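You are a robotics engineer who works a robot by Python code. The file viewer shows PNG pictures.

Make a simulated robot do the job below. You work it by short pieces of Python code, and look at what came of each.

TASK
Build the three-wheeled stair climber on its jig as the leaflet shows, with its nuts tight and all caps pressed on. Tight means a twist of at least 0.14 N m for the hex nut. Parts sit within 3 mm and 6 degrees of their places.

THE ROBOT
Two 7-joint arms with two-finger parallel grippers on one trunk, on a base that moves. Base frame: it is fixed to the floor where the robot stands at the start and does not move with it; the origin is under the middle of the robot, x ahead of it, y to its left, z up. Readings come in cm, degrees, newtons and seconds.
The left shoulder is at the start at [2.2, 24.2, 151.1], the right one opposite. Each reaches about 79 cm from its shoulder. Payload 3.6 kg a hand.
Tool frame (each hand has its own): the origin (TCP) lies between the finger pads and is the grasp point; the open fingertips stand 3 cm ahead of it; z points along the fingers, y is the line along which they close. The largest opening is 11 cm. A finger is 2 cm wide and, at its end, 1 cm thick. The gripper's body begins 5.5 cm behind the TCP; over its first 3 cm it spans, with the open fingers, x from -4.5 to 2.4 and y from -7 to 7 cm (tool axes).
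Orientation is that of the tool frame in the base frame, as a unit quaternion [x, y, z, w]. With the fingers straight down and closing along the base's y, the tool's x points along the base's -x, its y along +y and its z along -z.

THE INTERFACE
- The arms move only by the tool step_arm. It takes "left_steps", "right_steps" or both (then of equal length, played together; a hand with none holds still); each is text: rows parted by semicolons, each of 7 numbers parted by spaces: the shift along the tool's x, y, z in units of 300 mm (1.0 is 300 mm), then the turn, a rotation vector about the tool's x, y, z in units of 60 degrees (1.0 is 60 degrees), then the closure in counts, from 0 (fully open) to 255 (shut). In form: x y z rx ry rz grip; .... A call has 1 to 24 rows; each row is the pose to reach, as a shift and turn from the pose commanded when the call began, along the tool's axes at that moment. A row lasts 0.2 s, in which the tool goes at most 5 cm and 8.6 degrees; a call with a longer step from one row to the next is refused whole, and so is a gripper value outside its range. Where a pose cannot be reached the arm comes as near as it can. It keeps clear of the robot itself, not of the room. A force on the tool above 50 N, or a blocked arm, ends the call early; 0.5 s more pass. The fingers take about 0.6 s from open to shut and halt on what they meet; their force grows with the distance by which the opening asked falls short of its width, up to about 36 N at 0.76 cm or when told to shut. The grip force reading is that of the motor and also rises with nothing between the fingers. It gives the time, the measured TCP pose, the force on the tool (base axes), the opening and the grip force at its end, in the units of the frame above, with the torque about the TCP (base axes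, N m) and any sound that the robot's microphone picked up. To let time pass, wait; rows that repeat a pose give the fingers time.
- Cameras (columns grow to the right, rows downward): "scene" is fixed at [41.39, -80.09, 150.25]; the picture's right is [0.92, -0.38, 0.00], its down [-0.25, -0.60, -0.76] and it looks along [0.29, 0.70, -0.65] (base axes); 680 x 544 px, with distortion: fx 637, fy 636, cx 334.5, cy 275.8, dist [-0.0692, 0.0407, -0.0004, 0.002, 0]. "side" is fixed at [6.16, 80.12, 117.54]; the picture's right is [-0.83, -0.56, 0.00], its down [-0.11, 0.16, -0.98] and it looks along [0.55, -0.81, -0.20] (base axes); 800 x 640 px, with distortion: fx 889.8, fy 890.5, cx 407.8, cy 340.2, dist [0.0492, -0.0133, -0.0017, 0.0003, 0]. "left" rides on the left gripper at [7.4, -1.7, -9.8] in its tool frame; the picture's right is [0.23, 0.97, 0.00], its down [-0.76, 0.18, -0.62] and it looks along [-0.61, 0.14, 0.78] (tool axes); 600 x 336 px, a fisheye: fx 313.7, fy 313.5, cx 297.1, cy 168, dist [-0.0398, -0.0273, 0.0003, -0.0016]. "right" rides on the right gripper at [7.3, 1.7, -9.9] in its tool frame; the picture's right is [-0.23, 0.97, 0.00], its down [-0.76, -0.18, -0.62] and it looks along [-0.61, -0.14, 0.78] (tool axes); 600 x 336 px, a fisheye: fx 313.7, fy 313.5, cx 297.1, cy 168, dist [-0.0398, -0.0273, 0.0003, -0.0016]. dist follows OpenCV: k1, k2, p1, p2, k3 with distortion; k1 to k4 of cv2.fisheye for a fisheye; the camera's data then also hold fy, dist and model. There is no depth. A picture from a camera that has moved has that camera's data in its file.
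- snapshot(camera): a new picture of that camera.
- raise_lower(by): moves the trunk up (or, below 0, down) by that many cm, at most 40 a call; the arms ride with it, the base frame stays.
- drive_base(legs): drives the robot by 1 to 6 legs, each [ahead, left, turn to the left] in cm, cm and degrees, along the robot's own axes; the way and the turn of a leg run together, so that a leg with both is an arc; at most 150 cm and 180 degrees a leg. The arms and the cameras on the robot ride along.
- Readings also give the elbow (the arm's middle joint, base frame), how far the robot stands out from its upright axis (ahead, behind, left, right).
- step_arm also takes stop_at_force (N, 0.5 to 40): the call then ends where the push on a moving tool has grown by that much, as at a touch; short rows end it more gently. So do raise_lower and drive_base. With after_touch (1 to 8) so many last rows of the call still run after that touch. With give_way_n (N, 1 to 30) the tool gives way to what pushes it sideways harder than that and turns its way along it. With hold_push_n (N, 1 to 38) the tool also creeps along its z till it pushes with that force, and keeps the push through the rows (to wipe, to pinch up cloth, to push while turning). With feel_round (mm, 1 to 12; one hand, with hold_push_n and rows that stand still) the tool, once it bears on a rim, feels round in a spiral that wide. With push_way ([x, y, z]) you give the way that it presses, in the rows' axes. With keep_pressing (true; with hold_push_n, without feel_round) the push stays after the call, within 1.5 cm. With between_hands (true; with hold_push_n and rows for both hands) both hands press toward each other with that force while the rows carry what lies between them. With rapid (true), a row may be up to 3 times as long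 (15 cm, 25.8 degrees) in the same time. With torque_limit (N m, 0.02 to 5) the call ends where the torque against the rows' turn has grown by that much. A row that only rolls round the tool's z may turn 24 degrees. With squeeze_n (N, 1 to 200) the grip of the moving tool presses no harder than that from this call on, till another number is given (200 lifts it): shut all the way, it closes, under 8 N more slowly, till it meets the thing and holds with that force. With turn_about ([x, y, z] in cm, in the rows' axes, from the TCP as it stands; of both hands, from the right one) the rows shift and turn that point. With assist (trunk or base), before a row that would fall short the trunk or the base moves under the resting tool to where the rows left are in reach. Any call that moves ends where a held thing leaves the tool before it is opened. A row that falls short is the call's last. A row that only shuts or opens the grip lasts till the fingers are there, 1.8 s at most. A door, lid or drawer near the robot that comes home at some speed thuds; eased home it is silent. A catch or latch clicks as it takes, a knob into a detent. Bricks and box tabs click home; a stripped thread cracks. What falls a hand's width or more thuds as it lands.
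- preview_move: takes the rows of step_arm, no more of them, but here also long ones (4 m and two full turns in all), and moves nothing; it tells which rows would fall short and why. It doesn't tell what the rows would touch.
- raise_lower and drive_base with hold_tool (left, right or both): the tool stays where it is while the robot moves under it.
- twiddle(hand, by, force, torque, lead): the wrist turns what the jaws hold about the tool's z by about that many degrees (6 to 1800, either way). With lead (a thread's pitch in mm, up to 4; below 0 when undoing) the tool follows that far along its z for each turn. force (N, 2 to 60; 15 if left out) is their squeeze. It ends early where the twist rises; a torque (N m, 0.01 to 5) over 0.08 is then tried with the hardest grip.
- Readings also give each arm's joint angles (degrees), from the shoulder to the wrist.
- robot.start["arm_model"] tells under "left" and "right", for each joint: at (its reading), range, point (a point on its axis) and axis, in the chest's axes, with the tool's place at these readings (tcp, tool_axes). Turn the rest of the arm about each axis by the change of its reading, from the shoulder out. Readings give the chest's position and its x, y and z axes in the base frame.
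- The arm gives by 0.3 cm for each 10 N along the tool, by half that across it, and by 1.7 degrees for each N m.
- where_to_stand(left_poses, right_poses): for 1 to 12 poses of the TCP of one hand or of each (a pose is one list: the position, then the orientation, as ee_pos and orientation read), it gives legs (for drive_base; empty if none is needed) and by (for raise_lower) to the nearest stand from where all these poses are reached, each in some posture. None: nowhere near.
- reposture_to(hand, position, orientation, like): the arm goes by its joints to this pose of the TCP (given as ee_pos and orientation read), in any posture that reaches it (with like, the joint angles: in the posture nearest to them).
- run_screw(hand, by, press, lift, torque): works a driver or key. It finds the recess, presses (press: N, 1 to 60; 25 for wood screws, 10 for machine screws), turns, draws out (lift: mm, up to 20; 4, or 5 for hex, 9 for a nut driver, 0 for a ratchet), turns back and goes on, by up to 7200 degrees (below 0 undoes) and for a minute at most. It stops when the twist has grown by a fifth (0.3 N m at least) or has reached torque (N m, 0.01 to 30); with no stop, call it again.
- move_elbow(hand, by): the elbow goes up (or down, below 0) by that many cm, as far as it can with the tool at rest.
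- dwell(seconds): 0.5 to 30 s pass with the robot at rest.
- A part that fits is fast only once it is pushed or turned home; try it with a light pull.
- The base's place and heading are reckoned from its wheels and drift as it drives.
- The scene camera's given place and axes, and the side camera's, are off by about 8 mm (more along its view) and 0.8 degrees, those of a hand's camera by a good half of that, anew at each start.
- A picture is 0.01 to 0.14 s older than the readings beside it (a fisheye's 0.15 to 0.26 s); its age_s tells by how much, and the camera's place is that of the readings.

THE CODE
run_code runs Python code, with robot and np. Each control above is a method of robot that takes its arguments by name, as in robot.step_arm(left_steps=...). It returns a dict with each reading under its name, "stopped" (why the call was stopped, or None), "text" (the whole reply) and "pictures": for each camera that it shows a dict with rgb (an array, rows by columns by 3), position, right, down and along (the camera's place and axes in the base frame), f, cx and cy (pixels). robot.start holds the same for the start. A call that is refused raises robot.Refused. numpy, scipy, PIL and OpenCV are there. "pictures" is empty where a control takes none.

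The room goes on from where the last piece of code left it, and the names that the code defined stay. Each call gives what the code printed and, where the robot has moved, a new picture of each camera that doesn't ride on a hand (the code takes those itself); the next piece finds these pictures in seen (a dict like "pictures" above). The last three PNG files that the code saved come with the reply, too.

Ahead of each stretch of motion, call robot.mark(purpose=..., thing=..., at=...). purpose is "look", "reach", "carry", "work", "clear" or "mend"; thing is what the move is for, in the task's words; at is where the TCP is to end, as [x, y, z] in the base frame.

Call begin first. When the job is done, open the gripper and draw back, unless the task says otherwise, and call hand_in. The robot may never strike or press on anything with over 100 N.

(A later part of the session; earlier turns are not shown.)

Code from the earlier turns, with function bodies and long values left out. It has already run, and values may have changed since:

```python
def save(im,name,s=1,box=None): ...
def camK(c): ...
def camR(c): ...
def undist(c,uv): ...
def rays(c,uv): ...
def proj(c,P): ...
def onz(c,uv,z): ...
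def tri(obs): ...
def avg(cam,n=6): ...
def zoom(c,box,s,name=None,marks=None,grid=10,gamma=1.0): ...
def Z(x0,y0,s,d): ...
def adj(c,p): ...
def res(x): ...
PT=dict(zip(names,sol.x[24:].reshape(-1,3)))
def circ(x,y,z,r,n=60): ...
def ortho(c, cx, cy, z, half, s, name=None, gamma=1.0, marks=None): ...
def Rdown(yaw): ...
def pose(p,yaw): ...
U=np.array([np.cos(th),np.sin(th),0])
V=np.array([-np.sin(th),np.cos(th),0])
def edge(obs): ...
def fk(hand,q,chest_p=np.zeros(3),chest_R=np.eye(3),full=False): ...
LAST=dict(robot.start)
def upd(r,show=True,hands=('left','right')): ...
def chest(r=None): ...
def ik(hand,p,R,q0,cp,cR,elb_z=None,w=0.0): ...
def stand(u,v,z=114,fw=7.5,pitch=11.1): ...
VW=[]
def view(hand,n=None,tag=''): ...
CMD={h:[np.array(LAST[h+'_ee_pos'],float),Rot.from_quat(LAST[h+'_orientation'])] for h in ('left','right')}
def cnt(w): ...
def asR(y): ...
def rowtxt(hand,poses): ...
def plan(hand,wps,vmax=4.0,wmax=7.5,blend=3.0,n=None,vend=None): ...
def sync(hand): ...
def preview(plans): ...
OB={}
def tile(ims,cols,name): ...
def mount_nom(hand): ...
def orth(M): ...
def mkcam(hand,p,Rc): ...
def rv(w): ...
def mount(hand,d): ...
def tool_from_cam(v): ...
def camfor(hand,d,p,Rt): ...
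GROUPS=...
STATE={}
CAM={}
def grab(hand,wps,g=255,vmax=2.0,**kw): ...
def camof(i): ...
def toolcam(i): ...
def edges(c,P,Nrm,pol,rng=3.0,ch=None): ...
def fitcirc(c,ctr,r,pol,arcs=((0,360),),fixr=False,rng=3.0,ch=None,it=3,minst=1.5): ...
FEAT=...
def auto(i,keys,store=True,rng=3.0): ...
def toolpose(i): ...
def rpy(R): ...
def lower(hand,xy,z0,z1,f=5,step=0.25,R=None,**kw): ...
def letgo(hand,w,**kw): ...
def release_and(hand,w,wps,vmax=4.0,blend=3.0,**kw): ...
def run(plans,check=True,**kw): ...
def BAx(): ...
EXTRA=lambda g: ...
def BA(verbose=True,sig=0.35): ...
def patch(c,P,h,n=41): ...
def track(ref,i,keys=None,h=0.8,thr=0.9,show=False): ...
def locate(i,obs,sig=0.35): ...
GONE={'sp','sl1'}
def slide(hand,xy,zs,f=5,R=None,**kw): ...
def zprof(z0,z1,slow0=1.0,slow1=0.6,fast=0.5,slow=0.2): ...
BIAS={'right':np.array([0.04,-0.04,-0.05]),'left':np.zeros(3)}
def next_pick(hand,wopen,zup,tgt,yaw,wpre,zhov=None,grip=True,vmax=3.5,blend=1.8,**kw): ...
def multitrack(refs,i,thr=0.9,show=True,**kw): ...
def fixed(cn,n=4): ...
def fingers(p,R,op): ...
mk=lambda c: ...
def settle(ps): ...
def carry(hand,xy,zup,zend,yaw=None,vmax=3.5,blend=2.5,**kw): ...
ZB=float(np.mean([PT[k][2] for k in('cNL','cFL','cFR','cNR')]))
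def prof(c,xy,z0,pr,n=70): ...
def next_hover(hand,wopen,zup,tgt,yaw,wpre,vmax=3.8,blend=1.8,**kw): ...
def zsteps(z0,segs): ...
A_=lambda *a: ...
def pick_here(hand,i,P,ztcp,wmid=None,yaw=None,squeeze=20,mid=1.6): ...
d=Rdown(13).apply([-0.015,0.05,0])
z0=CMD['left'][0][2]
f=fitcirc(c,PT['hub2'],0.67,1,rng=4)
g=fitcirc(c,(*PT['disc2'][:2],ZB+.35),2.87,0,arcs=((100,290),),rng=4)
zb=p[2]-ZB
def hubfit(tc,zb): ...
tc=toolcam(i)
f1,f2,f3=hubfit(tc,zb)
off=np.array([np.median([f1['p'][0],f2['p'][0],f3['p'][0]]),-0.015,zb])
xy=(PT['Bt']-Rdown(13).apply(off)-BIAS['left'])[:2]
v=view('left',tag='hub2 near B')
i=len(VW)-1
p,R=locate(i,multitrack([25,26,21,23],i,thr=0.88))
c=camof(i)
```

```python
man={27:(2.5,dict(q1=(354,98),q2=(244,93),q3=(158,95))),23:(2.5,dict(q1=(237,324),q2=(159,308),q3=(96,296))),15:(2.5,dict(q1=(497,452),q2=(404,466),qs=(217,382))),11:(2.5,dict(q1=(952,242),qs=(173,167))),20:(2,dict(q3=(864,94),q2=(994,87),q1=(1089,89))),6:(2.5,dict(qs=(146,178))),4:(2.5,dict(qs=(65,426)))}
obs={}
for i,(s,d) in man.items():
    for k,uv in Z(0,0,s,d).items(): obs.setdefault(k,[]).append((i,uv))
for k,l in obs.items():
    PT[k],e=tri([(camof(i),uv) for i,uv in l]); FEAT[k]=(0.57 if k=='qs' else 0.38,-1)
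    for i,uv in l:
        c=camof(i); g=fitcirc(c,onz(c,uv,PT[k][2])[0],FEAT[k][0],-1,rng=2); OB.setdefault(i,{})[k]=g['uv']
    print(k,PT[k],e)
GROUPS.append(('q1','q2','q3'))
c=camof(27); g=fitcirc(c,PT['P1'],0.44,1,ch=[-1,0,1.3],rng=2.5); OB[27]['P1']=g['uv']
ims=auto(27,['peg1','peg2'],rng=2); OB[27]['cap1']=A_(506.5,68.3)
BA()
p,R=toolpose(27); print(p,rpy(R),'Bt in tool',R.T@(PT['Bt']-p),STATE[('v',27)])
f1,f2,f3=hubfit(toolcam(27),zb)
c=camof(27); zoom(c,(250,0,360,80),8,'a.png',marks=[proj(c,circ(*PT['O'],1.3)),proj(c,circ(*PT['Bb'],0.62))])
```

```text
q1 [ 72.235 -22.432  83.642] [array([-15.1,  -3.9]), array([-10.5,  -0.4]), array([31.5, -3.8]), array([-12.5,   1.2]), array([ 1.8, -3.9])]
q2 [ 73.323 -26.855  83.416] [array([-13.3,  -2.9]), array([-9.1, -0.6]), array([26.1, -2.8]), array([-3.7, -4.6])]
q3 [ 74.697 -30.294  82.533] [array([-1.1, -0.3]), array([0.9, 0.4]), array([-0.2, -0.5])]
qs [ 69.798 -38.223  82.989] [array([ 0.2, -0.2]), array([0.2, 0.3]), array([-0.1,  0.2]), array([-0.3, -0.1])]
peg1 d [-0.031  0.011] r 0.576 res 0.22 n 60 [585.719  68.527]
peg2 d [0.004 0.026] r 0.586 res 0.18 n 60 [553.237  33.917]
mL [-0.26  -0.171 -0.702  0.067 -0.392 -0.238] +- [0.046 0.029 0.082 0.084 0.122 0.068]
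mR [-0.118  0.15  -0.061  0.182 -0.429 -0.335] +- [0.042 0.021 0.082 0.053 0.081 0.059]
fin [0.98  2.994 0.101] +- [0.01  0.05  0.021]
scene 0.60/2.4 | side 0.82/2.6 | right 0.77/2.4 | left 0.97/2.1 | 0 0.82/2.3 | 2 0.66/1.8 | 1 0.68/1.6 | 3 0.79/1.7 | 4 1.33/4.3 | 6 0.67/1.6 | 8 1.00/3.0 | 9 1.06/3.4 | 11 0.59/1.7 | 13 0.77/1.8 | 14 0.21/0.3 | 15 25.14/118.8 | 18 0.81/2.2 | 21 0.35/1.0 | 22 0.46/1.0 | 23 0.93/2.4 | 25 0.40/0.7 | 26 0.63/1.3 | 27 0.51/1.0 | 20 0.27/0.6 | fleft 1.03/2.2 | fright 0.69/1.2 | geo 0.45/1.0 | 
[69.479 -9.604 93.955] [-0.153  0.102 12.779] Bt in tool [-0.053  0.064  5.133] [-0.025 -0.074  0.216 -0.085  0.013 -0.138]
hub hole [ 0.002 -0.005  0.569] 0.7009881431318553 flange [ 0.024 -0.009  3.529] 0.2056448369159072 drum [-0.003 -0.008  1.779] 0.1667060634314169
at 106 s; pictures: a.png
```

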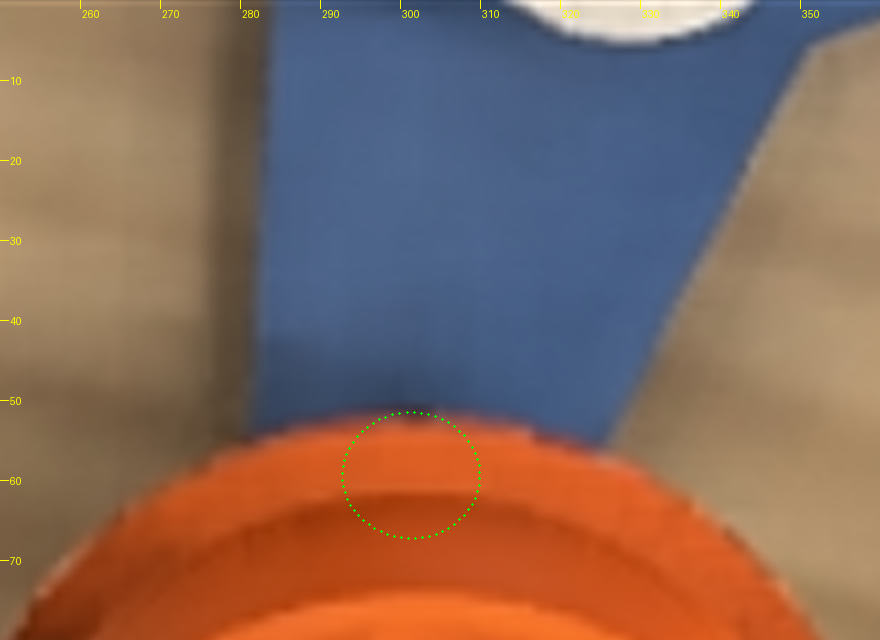

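```python
OB[15]['q3']=OB[15].pop('q2'); OB[15]['q2']=OB[15].pop('q1')
BA()
for k in('q1','q2','q3'):
    for i in OB:
        if k in OB[i]:
            c=camof(i); g=fitcirc(c,onz(c,OB[i][k],PT[k][2])[0],FEAT[k][0],-1,rng=2); OB[i][k]=g['uv']
BA()
p,R=toolpose(27); b=R.T@(PT['Bt']-p); print(p,rpy(R),'Bt in tool',b,STATE[('v',27)],[PT[k] for k in('At','Bt','Ct')])
d=Rdown(13).apply([b[0]-0.005,b[1]+0.008,0]); assert np.linalg.norm(d)<0.2
xy=CMD['left'][0][:2]+d[:2]; z0=CMD['left'][0][2]
r=slide('left',xy,zsteps(z0,[(93.0,.3),(91.4,.5),(90.6,.22),(87.6,.5),(86.85,.2)]),f=6)
v=view('left',tag='hub2 down'); zoom(v,(180,20,420,220),3,'a.png')
```

```text
mL [-0.283 -0.182 -0.675  0.026 -0.351 -0.267] +- [0.046 0.028 0.081 0.08  0.118 0.067]
mR [-0.127  0.151 -0.027  0.196 -0.442 -0.34 ] +- [0.041 0.021 0.081 0.052 0.081 0.058]
fin [0.978 3.003 0.094] +- [0.01  0.049 0.021]
scene 0.62/2.6 | side 0.84/2.9 | right 0.78/2.3 | left 0.96/2.0 | 0 0.84/2.3 | 2 0.67/1.8 | 1 0.65/1.6 | 3 0.78/1.7 | 4 1.30/4.4 | 6 0.72/1.8 | 8 0.95/2.8 | 9 0.99/3.2 | 11 0.58/1.7 | 13 0.77/1.8 | 14 0.22/0.3 | 15 0.80/2.0 | 18 0.75/2.0 | 21 0.35/1.0 | 22 0.46/1.0 | 23 0.82/2.4 | 25 0.37/0.7 | 26 0.66/1.3 | 27 0.34/0.7 | 20 0.11/0.2 | fleft 1.02/2.3 | fright 0.71/1.3 | geo 0.48/1.1 | 
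mL [-0.283 -0.182 -0.675  0.026 -0.351 -0.267] +- [0.046 0.028 0.081 0.08  0.118 0.067]
mR [-0.127  0.151 -0.027  0.196 -0.442 -0.34 ] +- [0.041 0.021 0.081 0.052 0.081 0.058]
fin [0.978 3.003 0.094] +- [0.01  0.049 0.021]
scene 0.62/2.6 | side 0.84/2.9 | right 0.78/2.3 | left 0.96/2.0 | 0 0.84/2.3 | 2 0.67/1.8 | 1 0.65/1.6 | 3 0.78/1.7 | 4 1.30/4.4 | 6 0.72/1.8 | 8 0.95/2.8 | 9 0.99/3.2 | 11 0.58/1.7 | 13 0.77/1.8 | 14 0.22/0.3 | 15 0.80/2.0 | 18 0.75/2.0 | 21 0.35/1.0 | 22 0.46/1.0 | 23 0.82/2.4 | 25 0.36/0.7 | 26 0.66/1.3 | 27 0.34/0.7 | 20 0.11/0.2 | fleft 1.03/2.3 | fright 0.71/1.3 | geo 0.48/1.1 | 
[69.506 -9.546 93.861] [-0.112  0.091 12.831] Bt in tool [-0.025  0.017  5.071] [ 0.002 -0.016  0.122 -0.043  0.011 -0.087] [array([59.293, -6.379, 88.788]), array([69.521, -9.536, 88.79 ]), array([ 61.677, -16.812,  88.759])]
t 110.2 stopped: None
  left [69.51, -9.41, 87.17] rpy [-0.13 -0.1  12.74] F [0.3, 0.5, 2.4] T [0.01, 0.01, 0.02] open 4.91 gf 16.9 elb [53.6, 13.93, 99.95] q [73.1, 4.4, -69.0, 87.5, 109.2, -132.9, 122.5]
   ["left joints allow a turn about the tool's z of: [300.0, -50.0]"]
   meas-cmd [0.108 0.125 0.32 ]
view 28 left hub2 down [ 62.54 -12.89  96.9 ] [69.51 -9.41 87.17]
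at 110 s; pictures: scene, side, a.png
```

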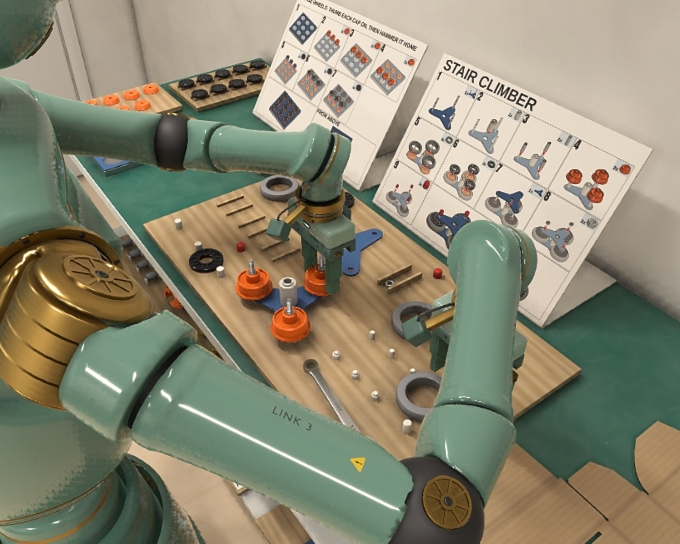

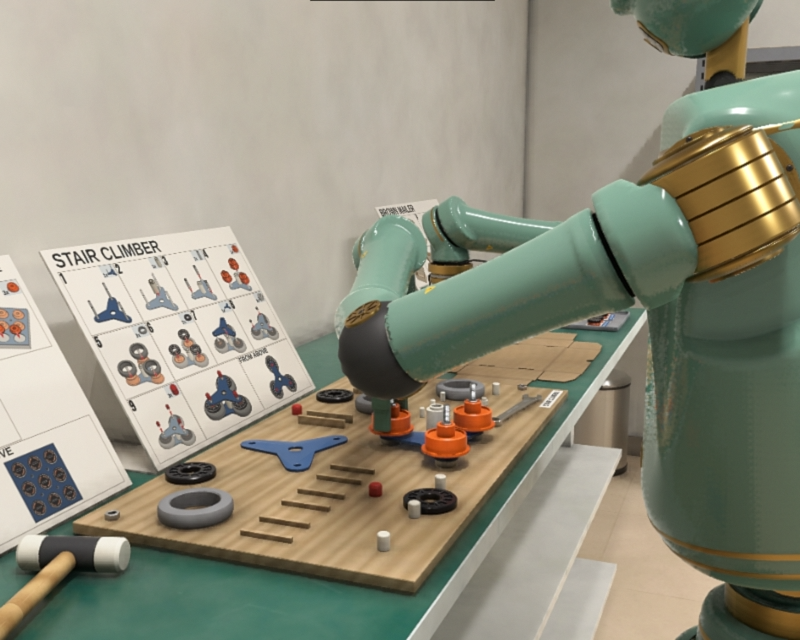

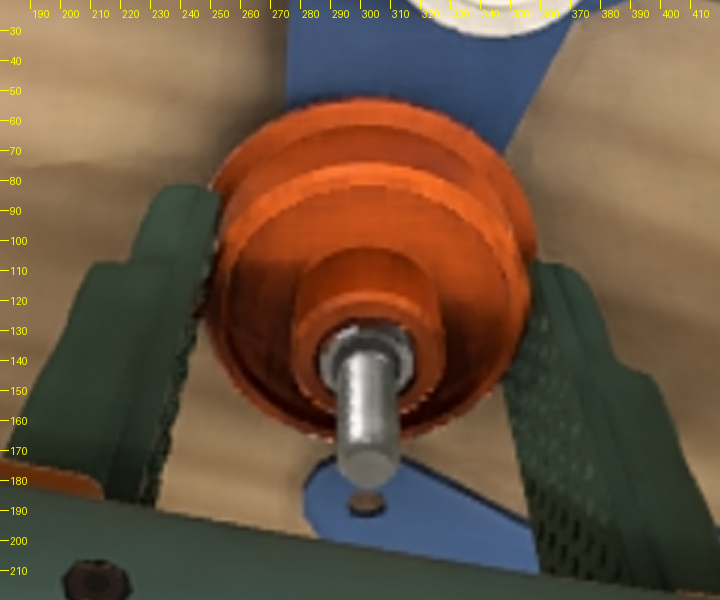

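```python
ZB=float(np.mean([PT[k][2] for k in('cNL','cFL','cFR','cNR')])); print(ZB,PT['O'])
BIAS['left']=np.array([0.09,0.08,0.02])
robot.mark(purpose='reach',thing='grey tyre (left)',at=[72.6,20.9,84.7])
r=next_hover('left',6.0,93.6,(*PT['tyre1'][:2],87.8),13,9.2)
v=view('left',tag='above tyre1'); i=len(VW)-1
def tyrefit(c,xy,ztop,down=1,arcs=((-80,100),),rng=5):
    f=fitcirc(c,(xy[0],xy[1],ztop),2.52,0,arcs=arcs,rng=rng); return f
c=camof(i); f=tyrefit(c,PT['tyre1'],ZB+1.65); print(f['p'],f['r'],f['res'],tool_from_cam(v)[0])
zoom(v,(0,0,600,336),2.5,'b.png',grid=20,marks=[f['E']]+[proj(c,PT[k]) for k in('P1','P2','P3','Pc','nut1','cFL','disc2')])
```

```text
81.31003853464145 [ 63.498 -10.915  82.656]
t 114.0 stopped: None
  left [72.51, 20.87, 87.81] rpy [-0.01 -0.11 12.97] F [0.0, 0.2, 0.4] T [0.0, 0.02, -0.01] open 9.09 gf 0.1 elb [45.15, 28.59, 100.45] q [67.8, 34.4, -48.1, 82.8, 109.0, -133.8, 83.5]
   ["left joints allow a turn about the tool's z of: [260.0, -90.0]"]
   meas-cmd [0.007 0.003 0.03 ]
view 29 left above tyre1 [65.64 17.6  97.63] [72.51 20.87 87.81]
[72.672 20.942 82.96 ] 2.556413190786741 0.1111047746039663 [72.468 20.965 87.783]
at 114 s; pictures: scene, side, b.png
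```

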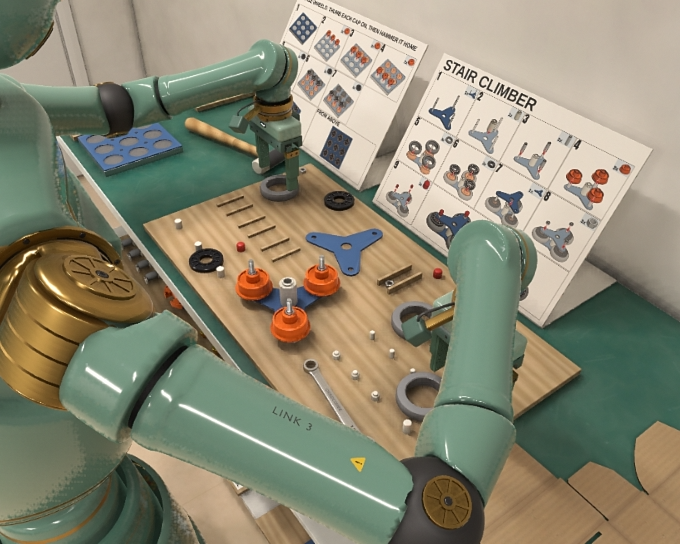

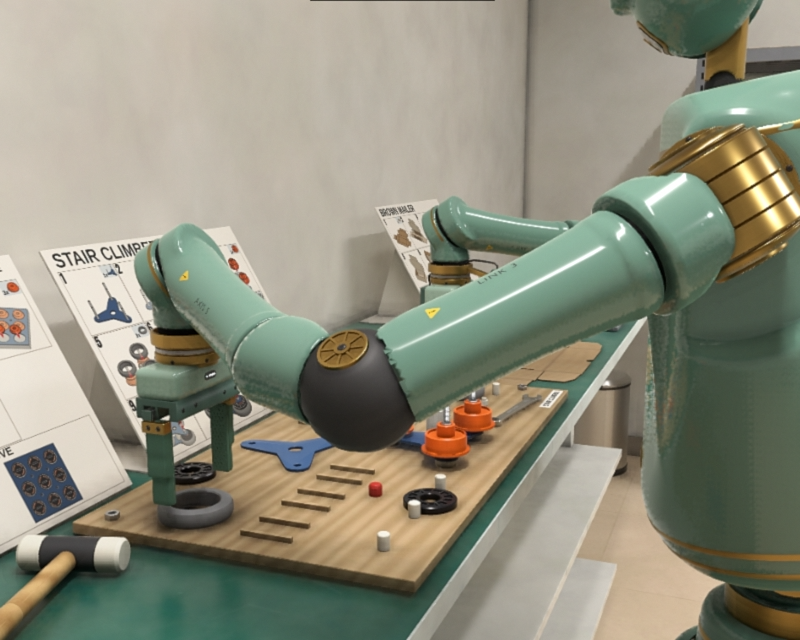

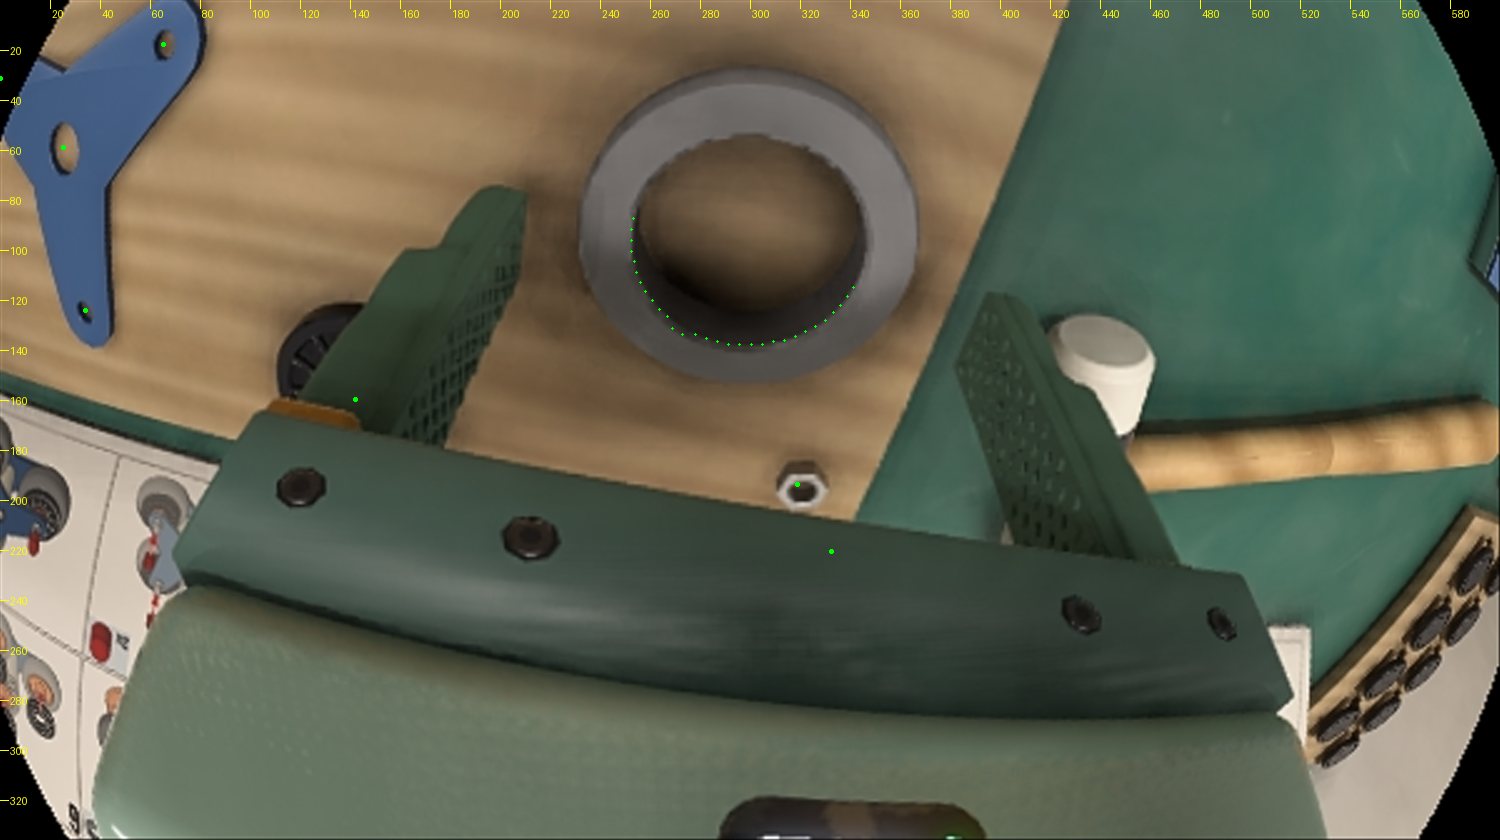

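```python
i=29; c=camof(i)
OB[i]={}
for k in('P1','P2','Pc'):
    g=fitcirc(c,PT[k],FEAT[k][0],1,ch=[-1,0,1.3],rng=2.5); OB[i][k]=g['uv']
g=fitcirc(c,onz(c,(320.6,196.6),PT['nut1'][2])[0],0.42,1,rng=2); OB[i]['nut1']=g['uv']
BA(False); p,R=toolpose(i); print(p,STATE[('v',i)],PT['nut1'])
ZB=float(np.mean([PT[k][2] for k in('cNL','cFL','cFR','cNR')]))
c=camof(i); f=tyrefit(c,f['p'],ZB+1.65,arcs=((0,360),),rng=3); print(f['p'],f['r'],f['res'])
r=pick_here('left',i,f['p'],ZB+3.35,8.8,squeeze=25)
v=view('left',tag='tyre1 gripped'); i=len(VW)-1
p,R=locate(i,track(29,i,thr=0.85)); zb=p[2]-ZB; print('zb',zb)
tc=toolcam(i); ft=tyrefit(tc,(0,0),zb-1.65,arcs=((0,360),),rng=4); print(ft['p'],ft['r'],ft['res']); zoom(tc,(180,20,420,210),3,'a.png',marks=[ft['E']])
assert 6.8<LAST['left_opening']<7.9
off=np.array([ft['p'][0],ft['p'][1],zb])
xy=(PT['At']-Rdown(13).apply(off)-BIAS['left'])[:2]
robot.mark(purpose='carry',thing='grey tyre (left)',at=[xy[0],xy[1],87.0])
r=carry('left',xy,94.0,86.6+zb+0.3)
v=view('left',tag='tyre1 near A'); i=len(VW)-1
p,R=locate(i,multitrack([23,27],i,thr=0.88)); print('At in tool',R.T@(PT['At']-p),off)
c=camof(i); zoom(v,(0,0,600,336),2.5,'c.png',grid=20,marks=list(OB[i].values())+[(proj(c,circ(*PT['At'],0.3)),(255,0,0))])
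```

```text
[72.471 20.898 87.663] [ 0.004 -0.067 -0.12  -0.061  0.014  0.061] [79.26  25.909 81.921]
[72.6   20.835 82.968] 2.543632768028547 0.20990202064554958
t 116.2 stopped: None
  left [72.66, 20.94, 84.69] rpy [ 0.13  0.1  12.97] F [-0.9, -0.1, 0.7] T [0.04, 0.0, 0.03] open 7.48 gf 23.3 elb [45.17, 27.83, 99.03] q [64.4, 33.0, -47.1, 80.6, 102.6, -129.3, 78.6]
   ["left joints allow a turn about the tool's z of: [260.0, -90.0]"]
   meas-cmd [ 0.029  0.136 -0.095]
view 30 left tyre1 gripped [65.74 17.58 94.5 ] [72.66 20.94 84.69]
view 30 n 2 rms 0.31 tool [72.591 20.913 84.711] [ 0.062  0.038 12.952] tool-cmd [-0.04   0.109 -0.074]
zb 3.3925163027448093
[-0.118  0.002  1.743] 2.554538614159363 0.2539437171230706
t 119.7 stopped: None
  left [59.23, -6.39, 90.36] rpy [ 0.03  0.23 12.97] F [1.2, -0.8, -0.9] T [0.04, -0.01, 0.03] open 7.48 gf 23.6 elb [52.44, 21.05, 103.42] q [80.1, 17.9, -77.6, 116.6, 121.9, -130.6, 142.0]
   ["left joints allow a turn about the tool's z of: [330.0, -40.0]"]
   meas-cmd [0.147 0.091 0.067]
view 31 left tyre1 near A [ 52.35  -9.82 100.15] [59.23 -6.39 90.36]
peg3(-0.13,-0.13|0.99) peg2(-0.10,-0.17|0.99) peg1(-0.10,-0.21|0.98) Ct(-0.19,0.15|0.70) sp1(-0.15,0.08|0.96) sp2(-0.19,0.13|0.95) sp3(-0.18,0.10|0.94) cap1(-0.35,-0.09|0.56) q1(-0.27,0.07|0.98) q2(-0.26,0.13|0.97) q3(-0.29,0.17|0.99)
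cap1(-0.34,-0.02|0.46) P1(0.56,-0.61|0.31)
view 31 n 9 rms 0.41 tool [59.237 -6.411 90.427] [ 0.073  0.135 12.922] tool-cmd [0.154 0.07  0.135]
At in tool [-0.062  0.024  1.626] [-0.118  0.002  3.393]
at 120 s; pictures: scene, side, a.png, c.png
```

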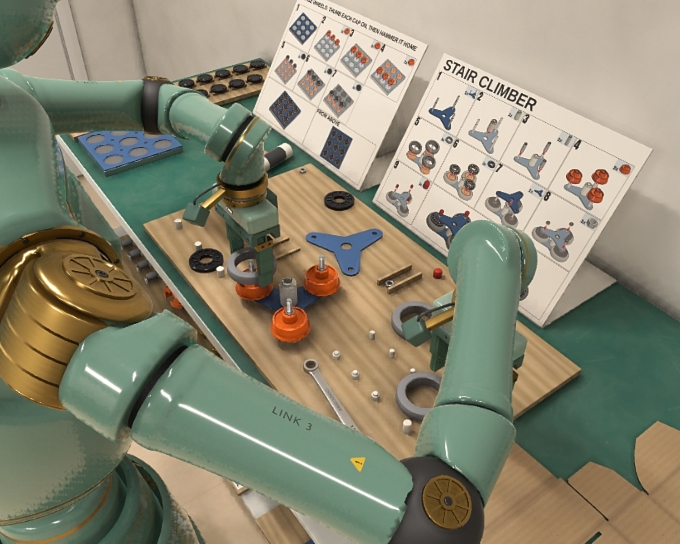

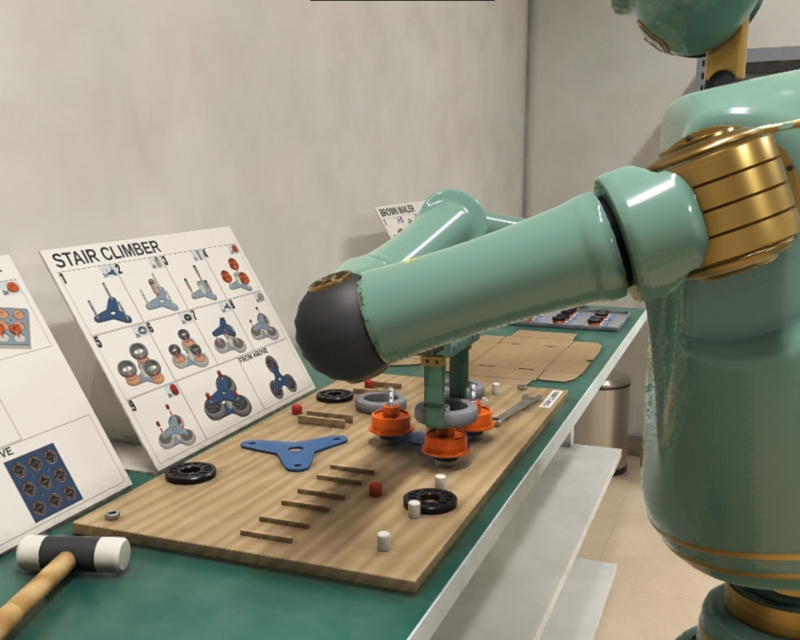

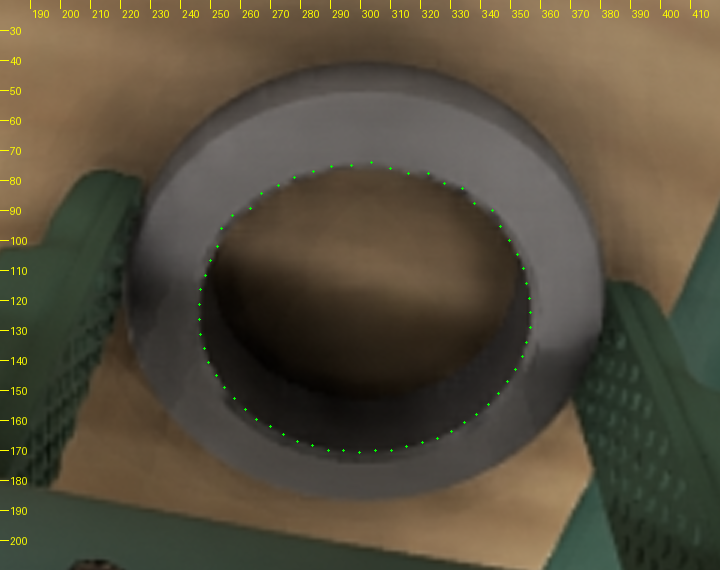

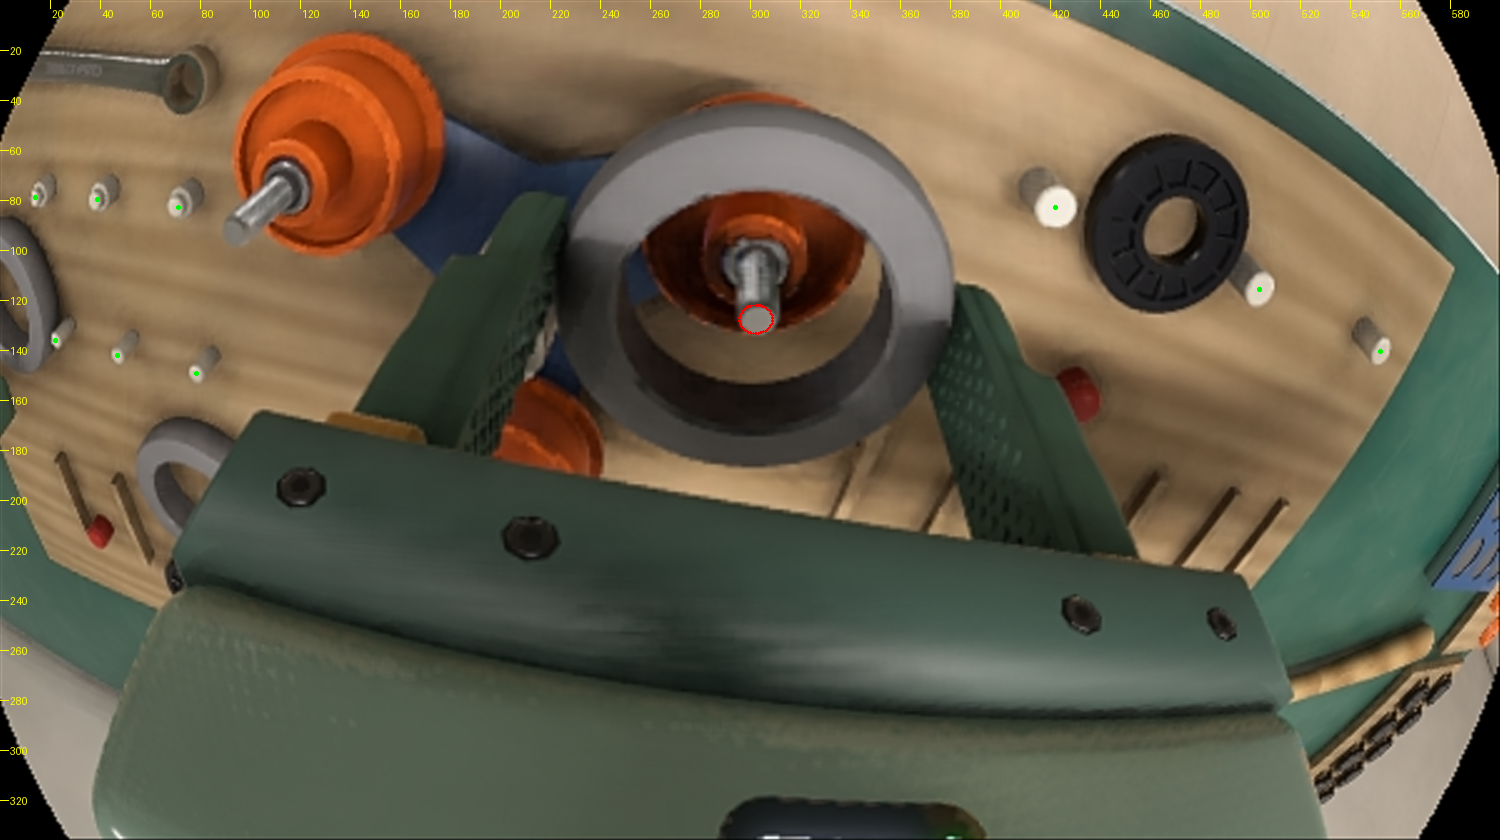

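```python
tc=toolcam(31); ft=tyrefit(tc,(-.1,0),zb-1.65,arcs=((0,360),),rng=3); print(ft['p'],ft['r'],ft['res'])
g=fitcirc(tc,(-.06,.02,1.626),0.3,0,rng=2); print('bolt top',g['p'],g['r'],g['res'])
d=Rdown(13).apply([-0.06-ft['p'][0],0.022-ft['p'][1],0]); print(d)
xy=CMD['left'][0][:2]+d[:2]; z0=CMD['left'][0][2]
r=slide('left',xy,zsteps(z0,[(89.0,.4),(88.2,.2),(87.3,.3),(86.6,.18)]),f=8)
v=view('left',tag='tyre1 down'); zoom(v,(180,20,420,220),4,'a.png')
```

```text
[-0.129  0.007  1.743] 2.5512239235612895 0.1779415219877012
bolt top [-0.073  0.058  1.626] 0.30258355777528484 0.187322513447384
[-0.071 -0.001  0.   ]
t 122.9 stopped: None
  left [59.07, -6.42, 86.95] rpy [ 0.13  0.1  12.97] F [-0.8, 0.8, 5.5] T [-0.03, -0.03, 0.0] open 7.48 gf 23.2 elb [51.31, 20.79, 100.48] q [74.6, 18.1, -78.5, 115.5, 114.6, -128.9, 138.6]
   ["left joints allow a turn about the tool's z of: [330.0, -40.0]"]
   meas-cmd [0.058 0.062 0.35 ]
view 32 left tyre1 down [52.14 -9.85 96.68] [59.07 -6.42 86.95]
at 123 s; pictures: scene, side, a.png
```

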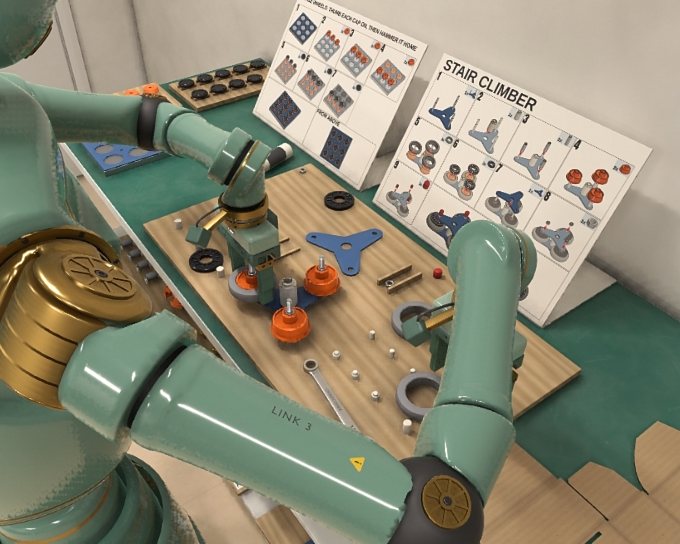

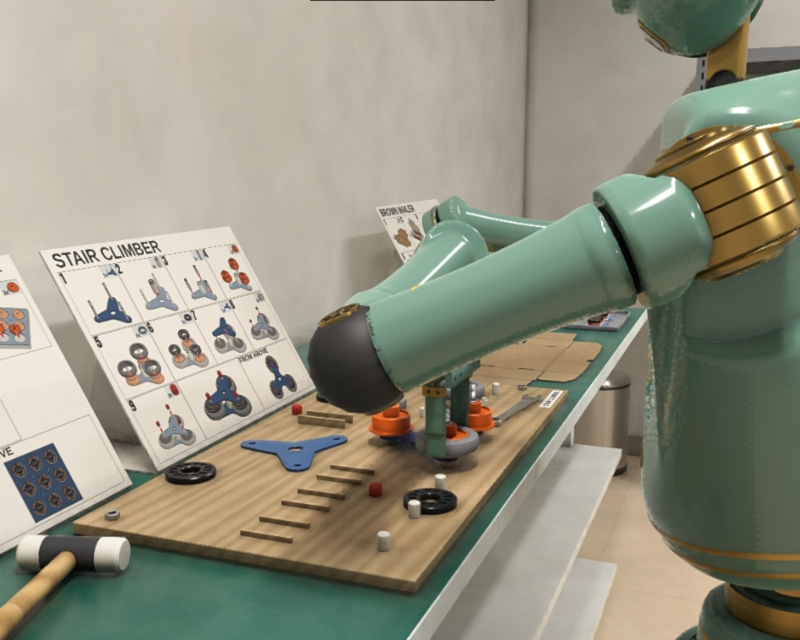

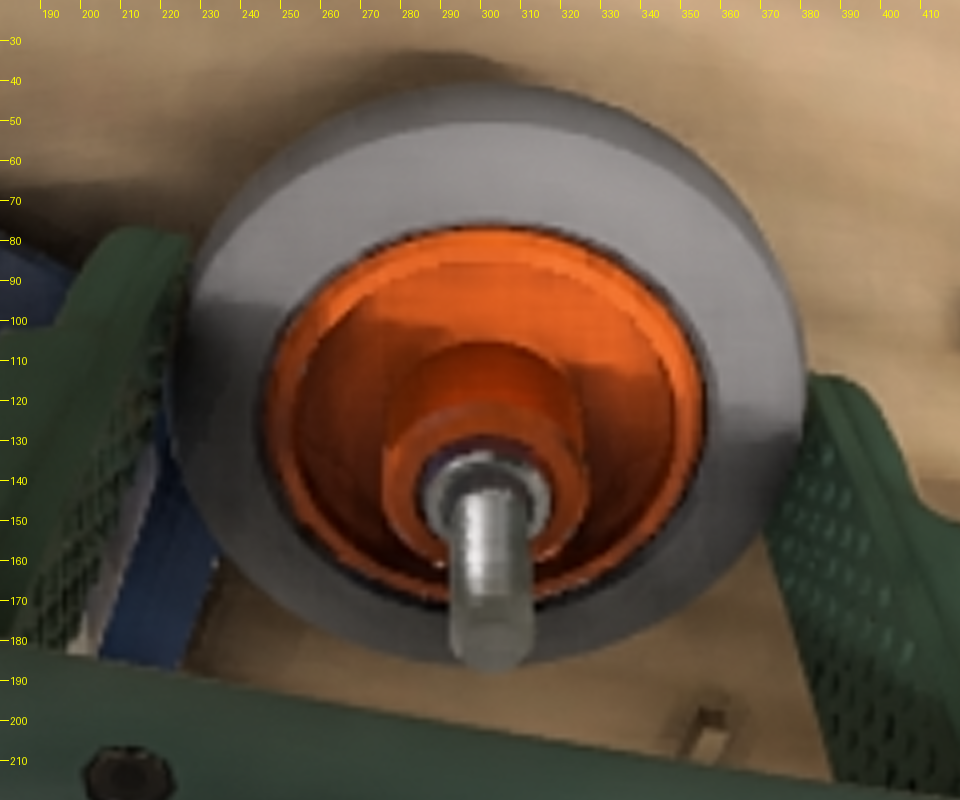

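```python
for a,b in [((444,53),(39.5,251)),((372.3,201),(158,471)),((653,149),(230,226)),((543,328),(315.5,388)),((427,45),(8,255)),((359,190),(132,483.5))]:
    P,e=tri([(CAM['scene'],A_(*a)),(CAM['side'],A_(*b))]); print(P,'u %.1f v %.1f'%(P@U,P@V),e)
PT['disc2']=A_(81.7,12.98,ZB+.7); print(PT['disc2']@U,PT['disc2']@V,PT['nut1']@U,PT['cap2']@U)
BIAS['left']=np.array([0.06,0.08,0.03])
robot.mark(purpose='reach',thing='black disc (far left)',at=[81.7,13.0,84.5])
r=next_hover('left',8.5,93.6,(*PT['disc2'][:2],87.5),13,7.4)
v=view('left',tag='above disc2'); iD2=len(VW)-1
c=camof(iD2); zoom(v,(0,0,600,336),2.5,'b.png',grid=20,marks=[proj(c,circ(*PT['disc2'],2.87))]+[proj(c,PT[k]) for k in('P1','P2','P3','Pc','nut1','cFL')])
v=view('right',tag='above tyre3 again'); iT3=len(VW)-1
c=camof(iT3); f=tyrefit(c,PT['tyre3'],ZB+1.65,arcs=((0,360),),rng=3); print('tyre3',f['p'],f['r'],f['res']); zoom(v,(0,0,600,336),2,'a.png',grid=20,marks=[f['E']])
```

```text
[103.079  15.566 106.278] u 104.0 v -7.8 [array([-0. ,  0.1]), array([-0.1, -0.2])]
[88.53  12.177 80.381] u 89.0 v -7.8 [array([-0. ,  0.1]), array([-0.1, -0.1])]
[112.505 -25.363 106.356] u 104.0 v -49.8 [array([-0.2,  0.6]), array([-0.3, -0.5])]
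[ 98.186 -28.866  80.262] u 89.3 v -50.0 [array([-0.1,  0.2]), array([-0.1, -0.1])]
[102.184  20.172 106.25 ] u 104.1 v -3.1 [array([-0. ,  0.1]), array([-0. , -0.1])]
[87.729 16.662 80.394] u 89.2 v -3.3 [array([-0. ,  0.1]), array([-0.1, -0.2])]
82.53869017390018 -5.543917782301083 83.03963912022644 83.05738411867819
t 127.7 stopped: None
  left [81.69, 12.95, 87.43] rpy [-0.03 -0.23 12.74] F [0.0, -0.6, 0.2] T [0.02, -0.01, -0.02] open 7.48 gf 0.0 elb [53.35, 18.49, 103.82] q [78.5, 12.6, -52.7, 52.6, 95.5, -123.4, 72.1]
   ["left joints allow a turn about the tool's z of: [240.0, -100.0]"]
   meas-cmd [ 0.05  0.05 -0.04]
view 33 left above disc2 [74.8   9.57 97.14] [81.69 12.95 87.43]
view 34 right above tyre3 again [ 70.49 -37.71  97.9 ] [ 77.83 -37.86  88.02]
tyre3 [ 75.734 -35.868  82.968] 2.6270555050010302 0.6698210032136835
at 128 s; pictures: scene, side, b.png, a.png
```

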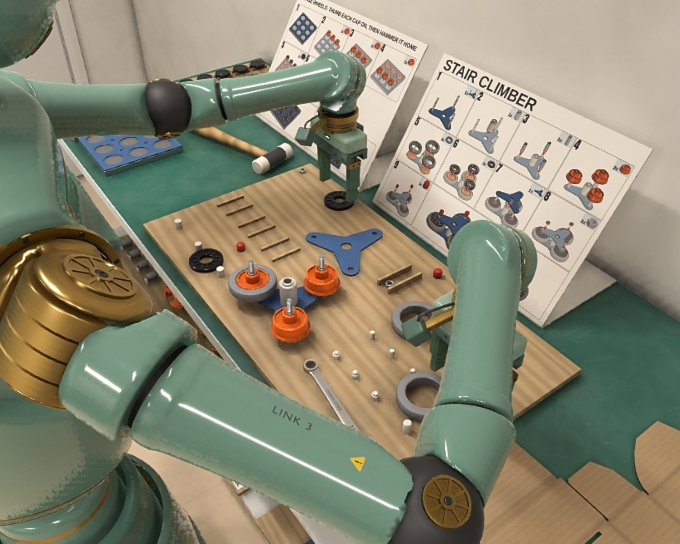

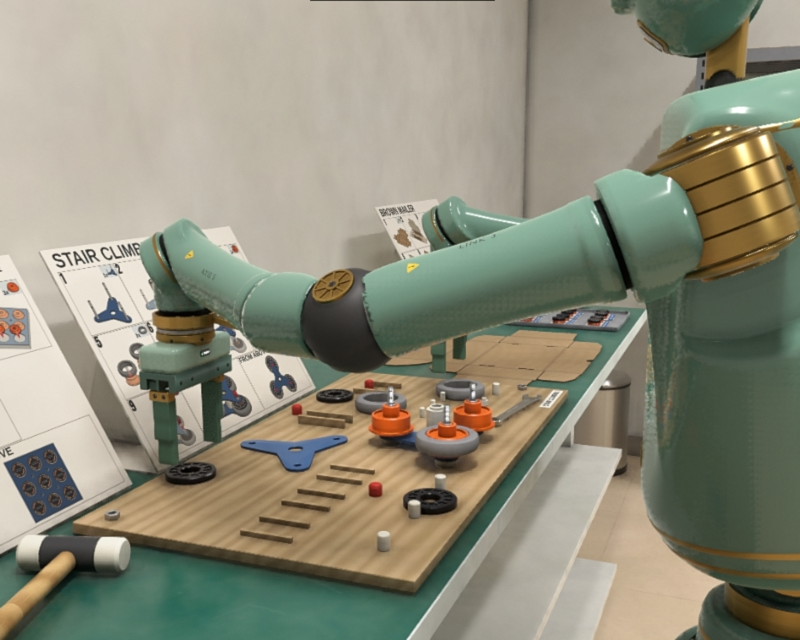

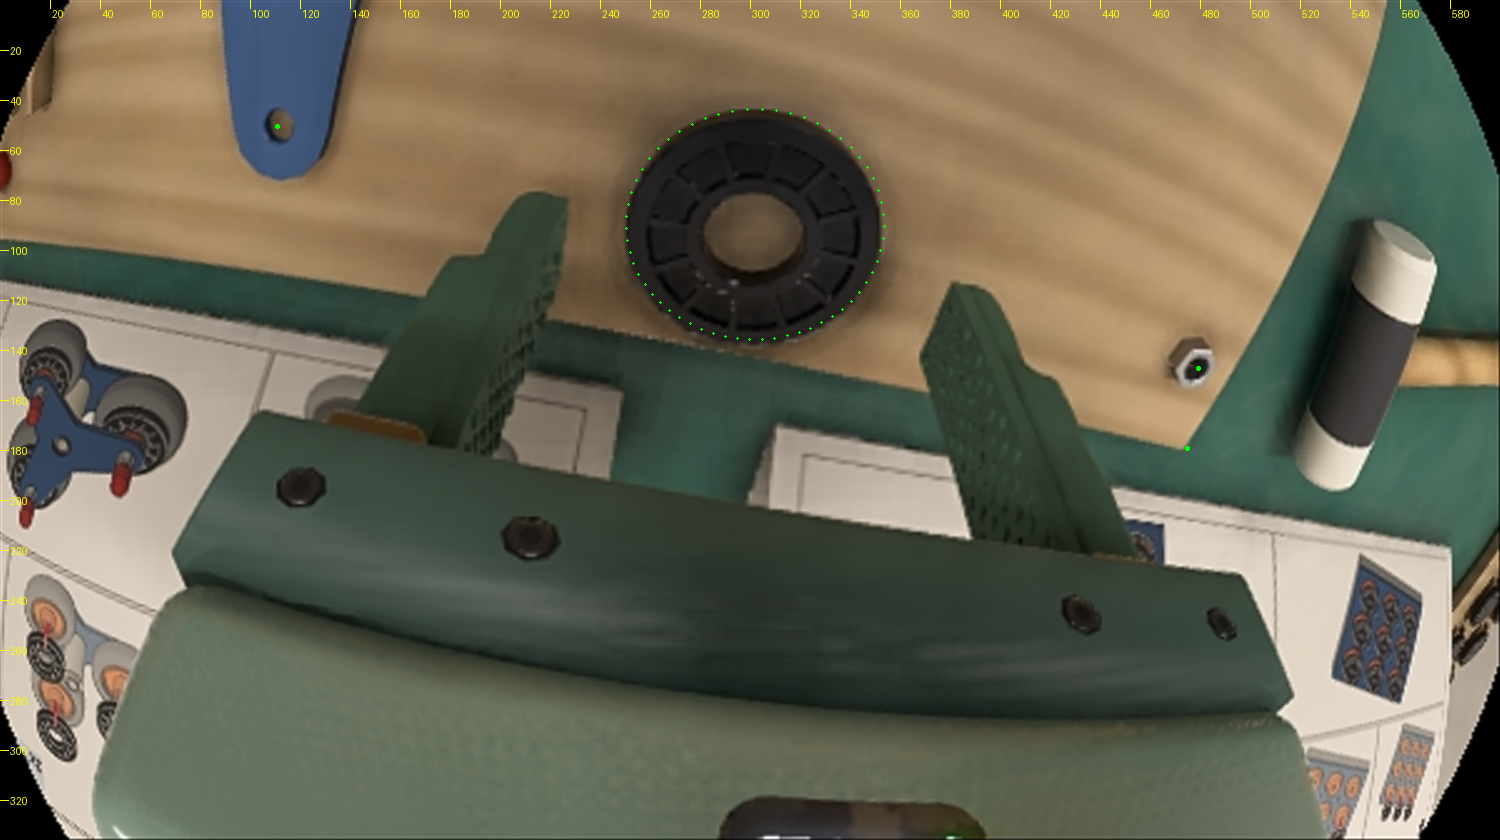

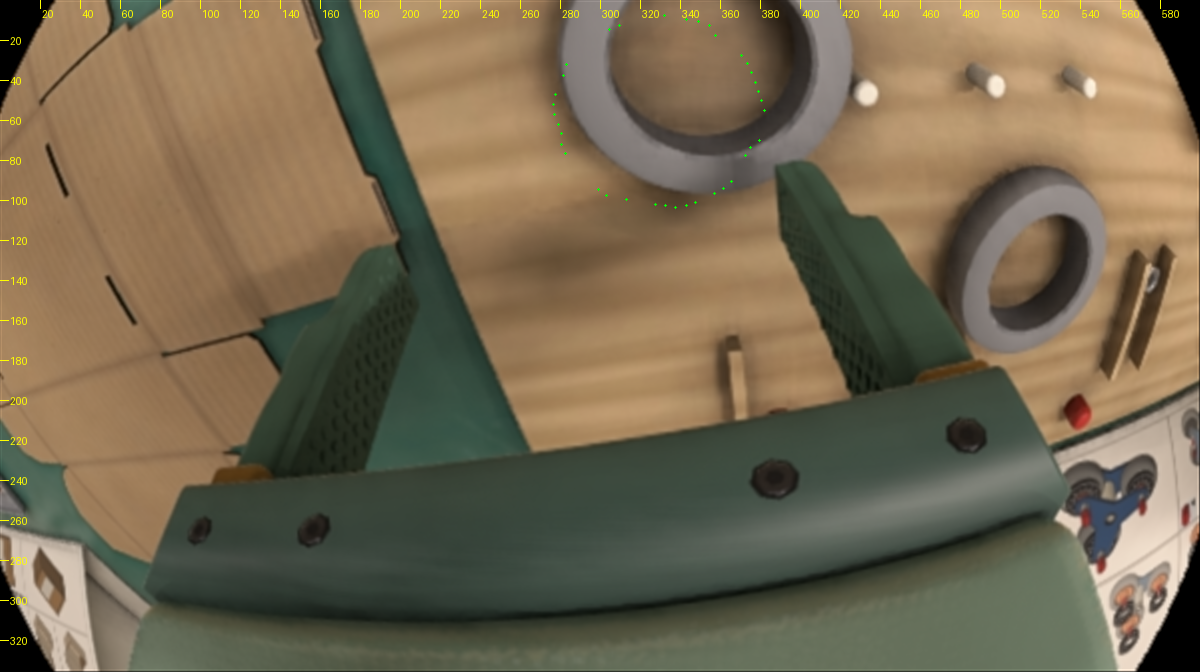

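```python
i=iT3; p,R=locate(i,track(20,i))
c=camof(i); g0=onz(c,(354,28),ZB+1.65)[0]; f=tyrefit(c,g0,ZB+1.65,arcs=((-85,95),),rng=5); f=tyrefit(c,f['p'],ZB+1.65,arcs=((-85,95),),rng=3); print(f['p'],f['r'],f['res']); PT['tyre3']=f['p']
g=tyrefit(c,PT['tyre2'],ZB+1.65,arcs=((0,360),),rng=4); print('tyre2',g['p'],g['r'],g['res']); PT['tyre2']=g['p']
for k in('q3','qs','sp3','q2'):
    d=(PT[k]-PT['tyre3'])[:2]; print(k,np.linalg.norm(d),np.degrees(np.arctan2(d[1],d[0])))
robot.mark(purpose='reach',thing='grey tyre (right)',at=[f['p'][0],f['p'][1],84.7])
t=f['p'][:2]+(CMD['right'][0]-p)[:2]
r=run({'right':settle(plan('right',[((t[0],t[1],87.2),32,cnt(8.9))],vmax=2.5,wmax=6))})
v=view('right',tag='above tyre3 new'); i=len(VW)-1
p,R=locate(i,multitrack([34,11,6],i,thr=0.85))
c=camof(i); f=tyrefit(c,PT['tyre3'],ZB+1.65,arcs=((0,360),),rng=3); print(f['p'],f['r'],f['res'])
fp=np.array([p+R@A_(sx,sy*(4.5+t_),0) for sx in(-1,1) for sy in(-1,1) for t_ in(0,1)]); fp[:,2]=ZB+1.2
zoom(v,(0,0,600,336),2.5,'a.png',grid=20,marks=[f['E'],(proj(c,fp),(255,0,0))])
```

```text
view 34 n 3 rms 0.37 tool [ 77.956 -37.812  88.065] [ 0.084 -0.165 12.845] tool-cmd [ 0.002 -0.019  0.035]
[ 74.127 -34.672  82.968] 2.5422882326730427 0.10097140948407822
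tyre2 [ 79.9   -21.594  82.968] 2.546139663381084 0.12775384027146183
q3 4.351074075379709 83.72397744364324
qs 5.573113764104192 -141.93119031750882
sp3 6.481420176500397 153.64305688250062
q2 8.717776551531927 93.5661409071258
t 129.4 stopped: None
  right [74.05, -34.69, 87.33] rpy [-0.28 -0.16 31.94] F [-0.3, 1.2, 0.2] T [-0.04, -0.01, 0.02] open 8.98 gf 0.1 elb [58.32, -58.81, 101.96] q [61.0, 54.0, -53.4, 112.6, 113.7, -125.0, 74.3]
   ["right joints allow a turn about the tool's z of: [100.0, -260.0]"]
   meas-cmd [-0.075 -0.038  0.13 ]
view 35 right above tyre3 new [ 66.98 -37.05  97.11] [ 74.05 -34.69  87.33]
q1(0.01,0.09|0.98) q2(-0.62,-0.54|0.28) q3(0.04,0.10|0.95)
P3(-0.02,0.05|0.92) Pc(0.06,-0.02|0.97) P2(-0.07,0.15|0.61)
P1(-0.01,0.16|0.89) P2(-0.05,0.13|0.59) nut2(-0.82,-0.64|0.06)
view 35 n 5 rms 0.65 tool [ 74.119 -34.765  87.258] [-0.145 -0.197 31.865] tool-cmd [-0.006 -0.113  0.058]
[ 74.101 -34.669  82.968] 2.5440348464293447 0.1978961791914351
at 129 s; pictures: scene, side, a.png
```

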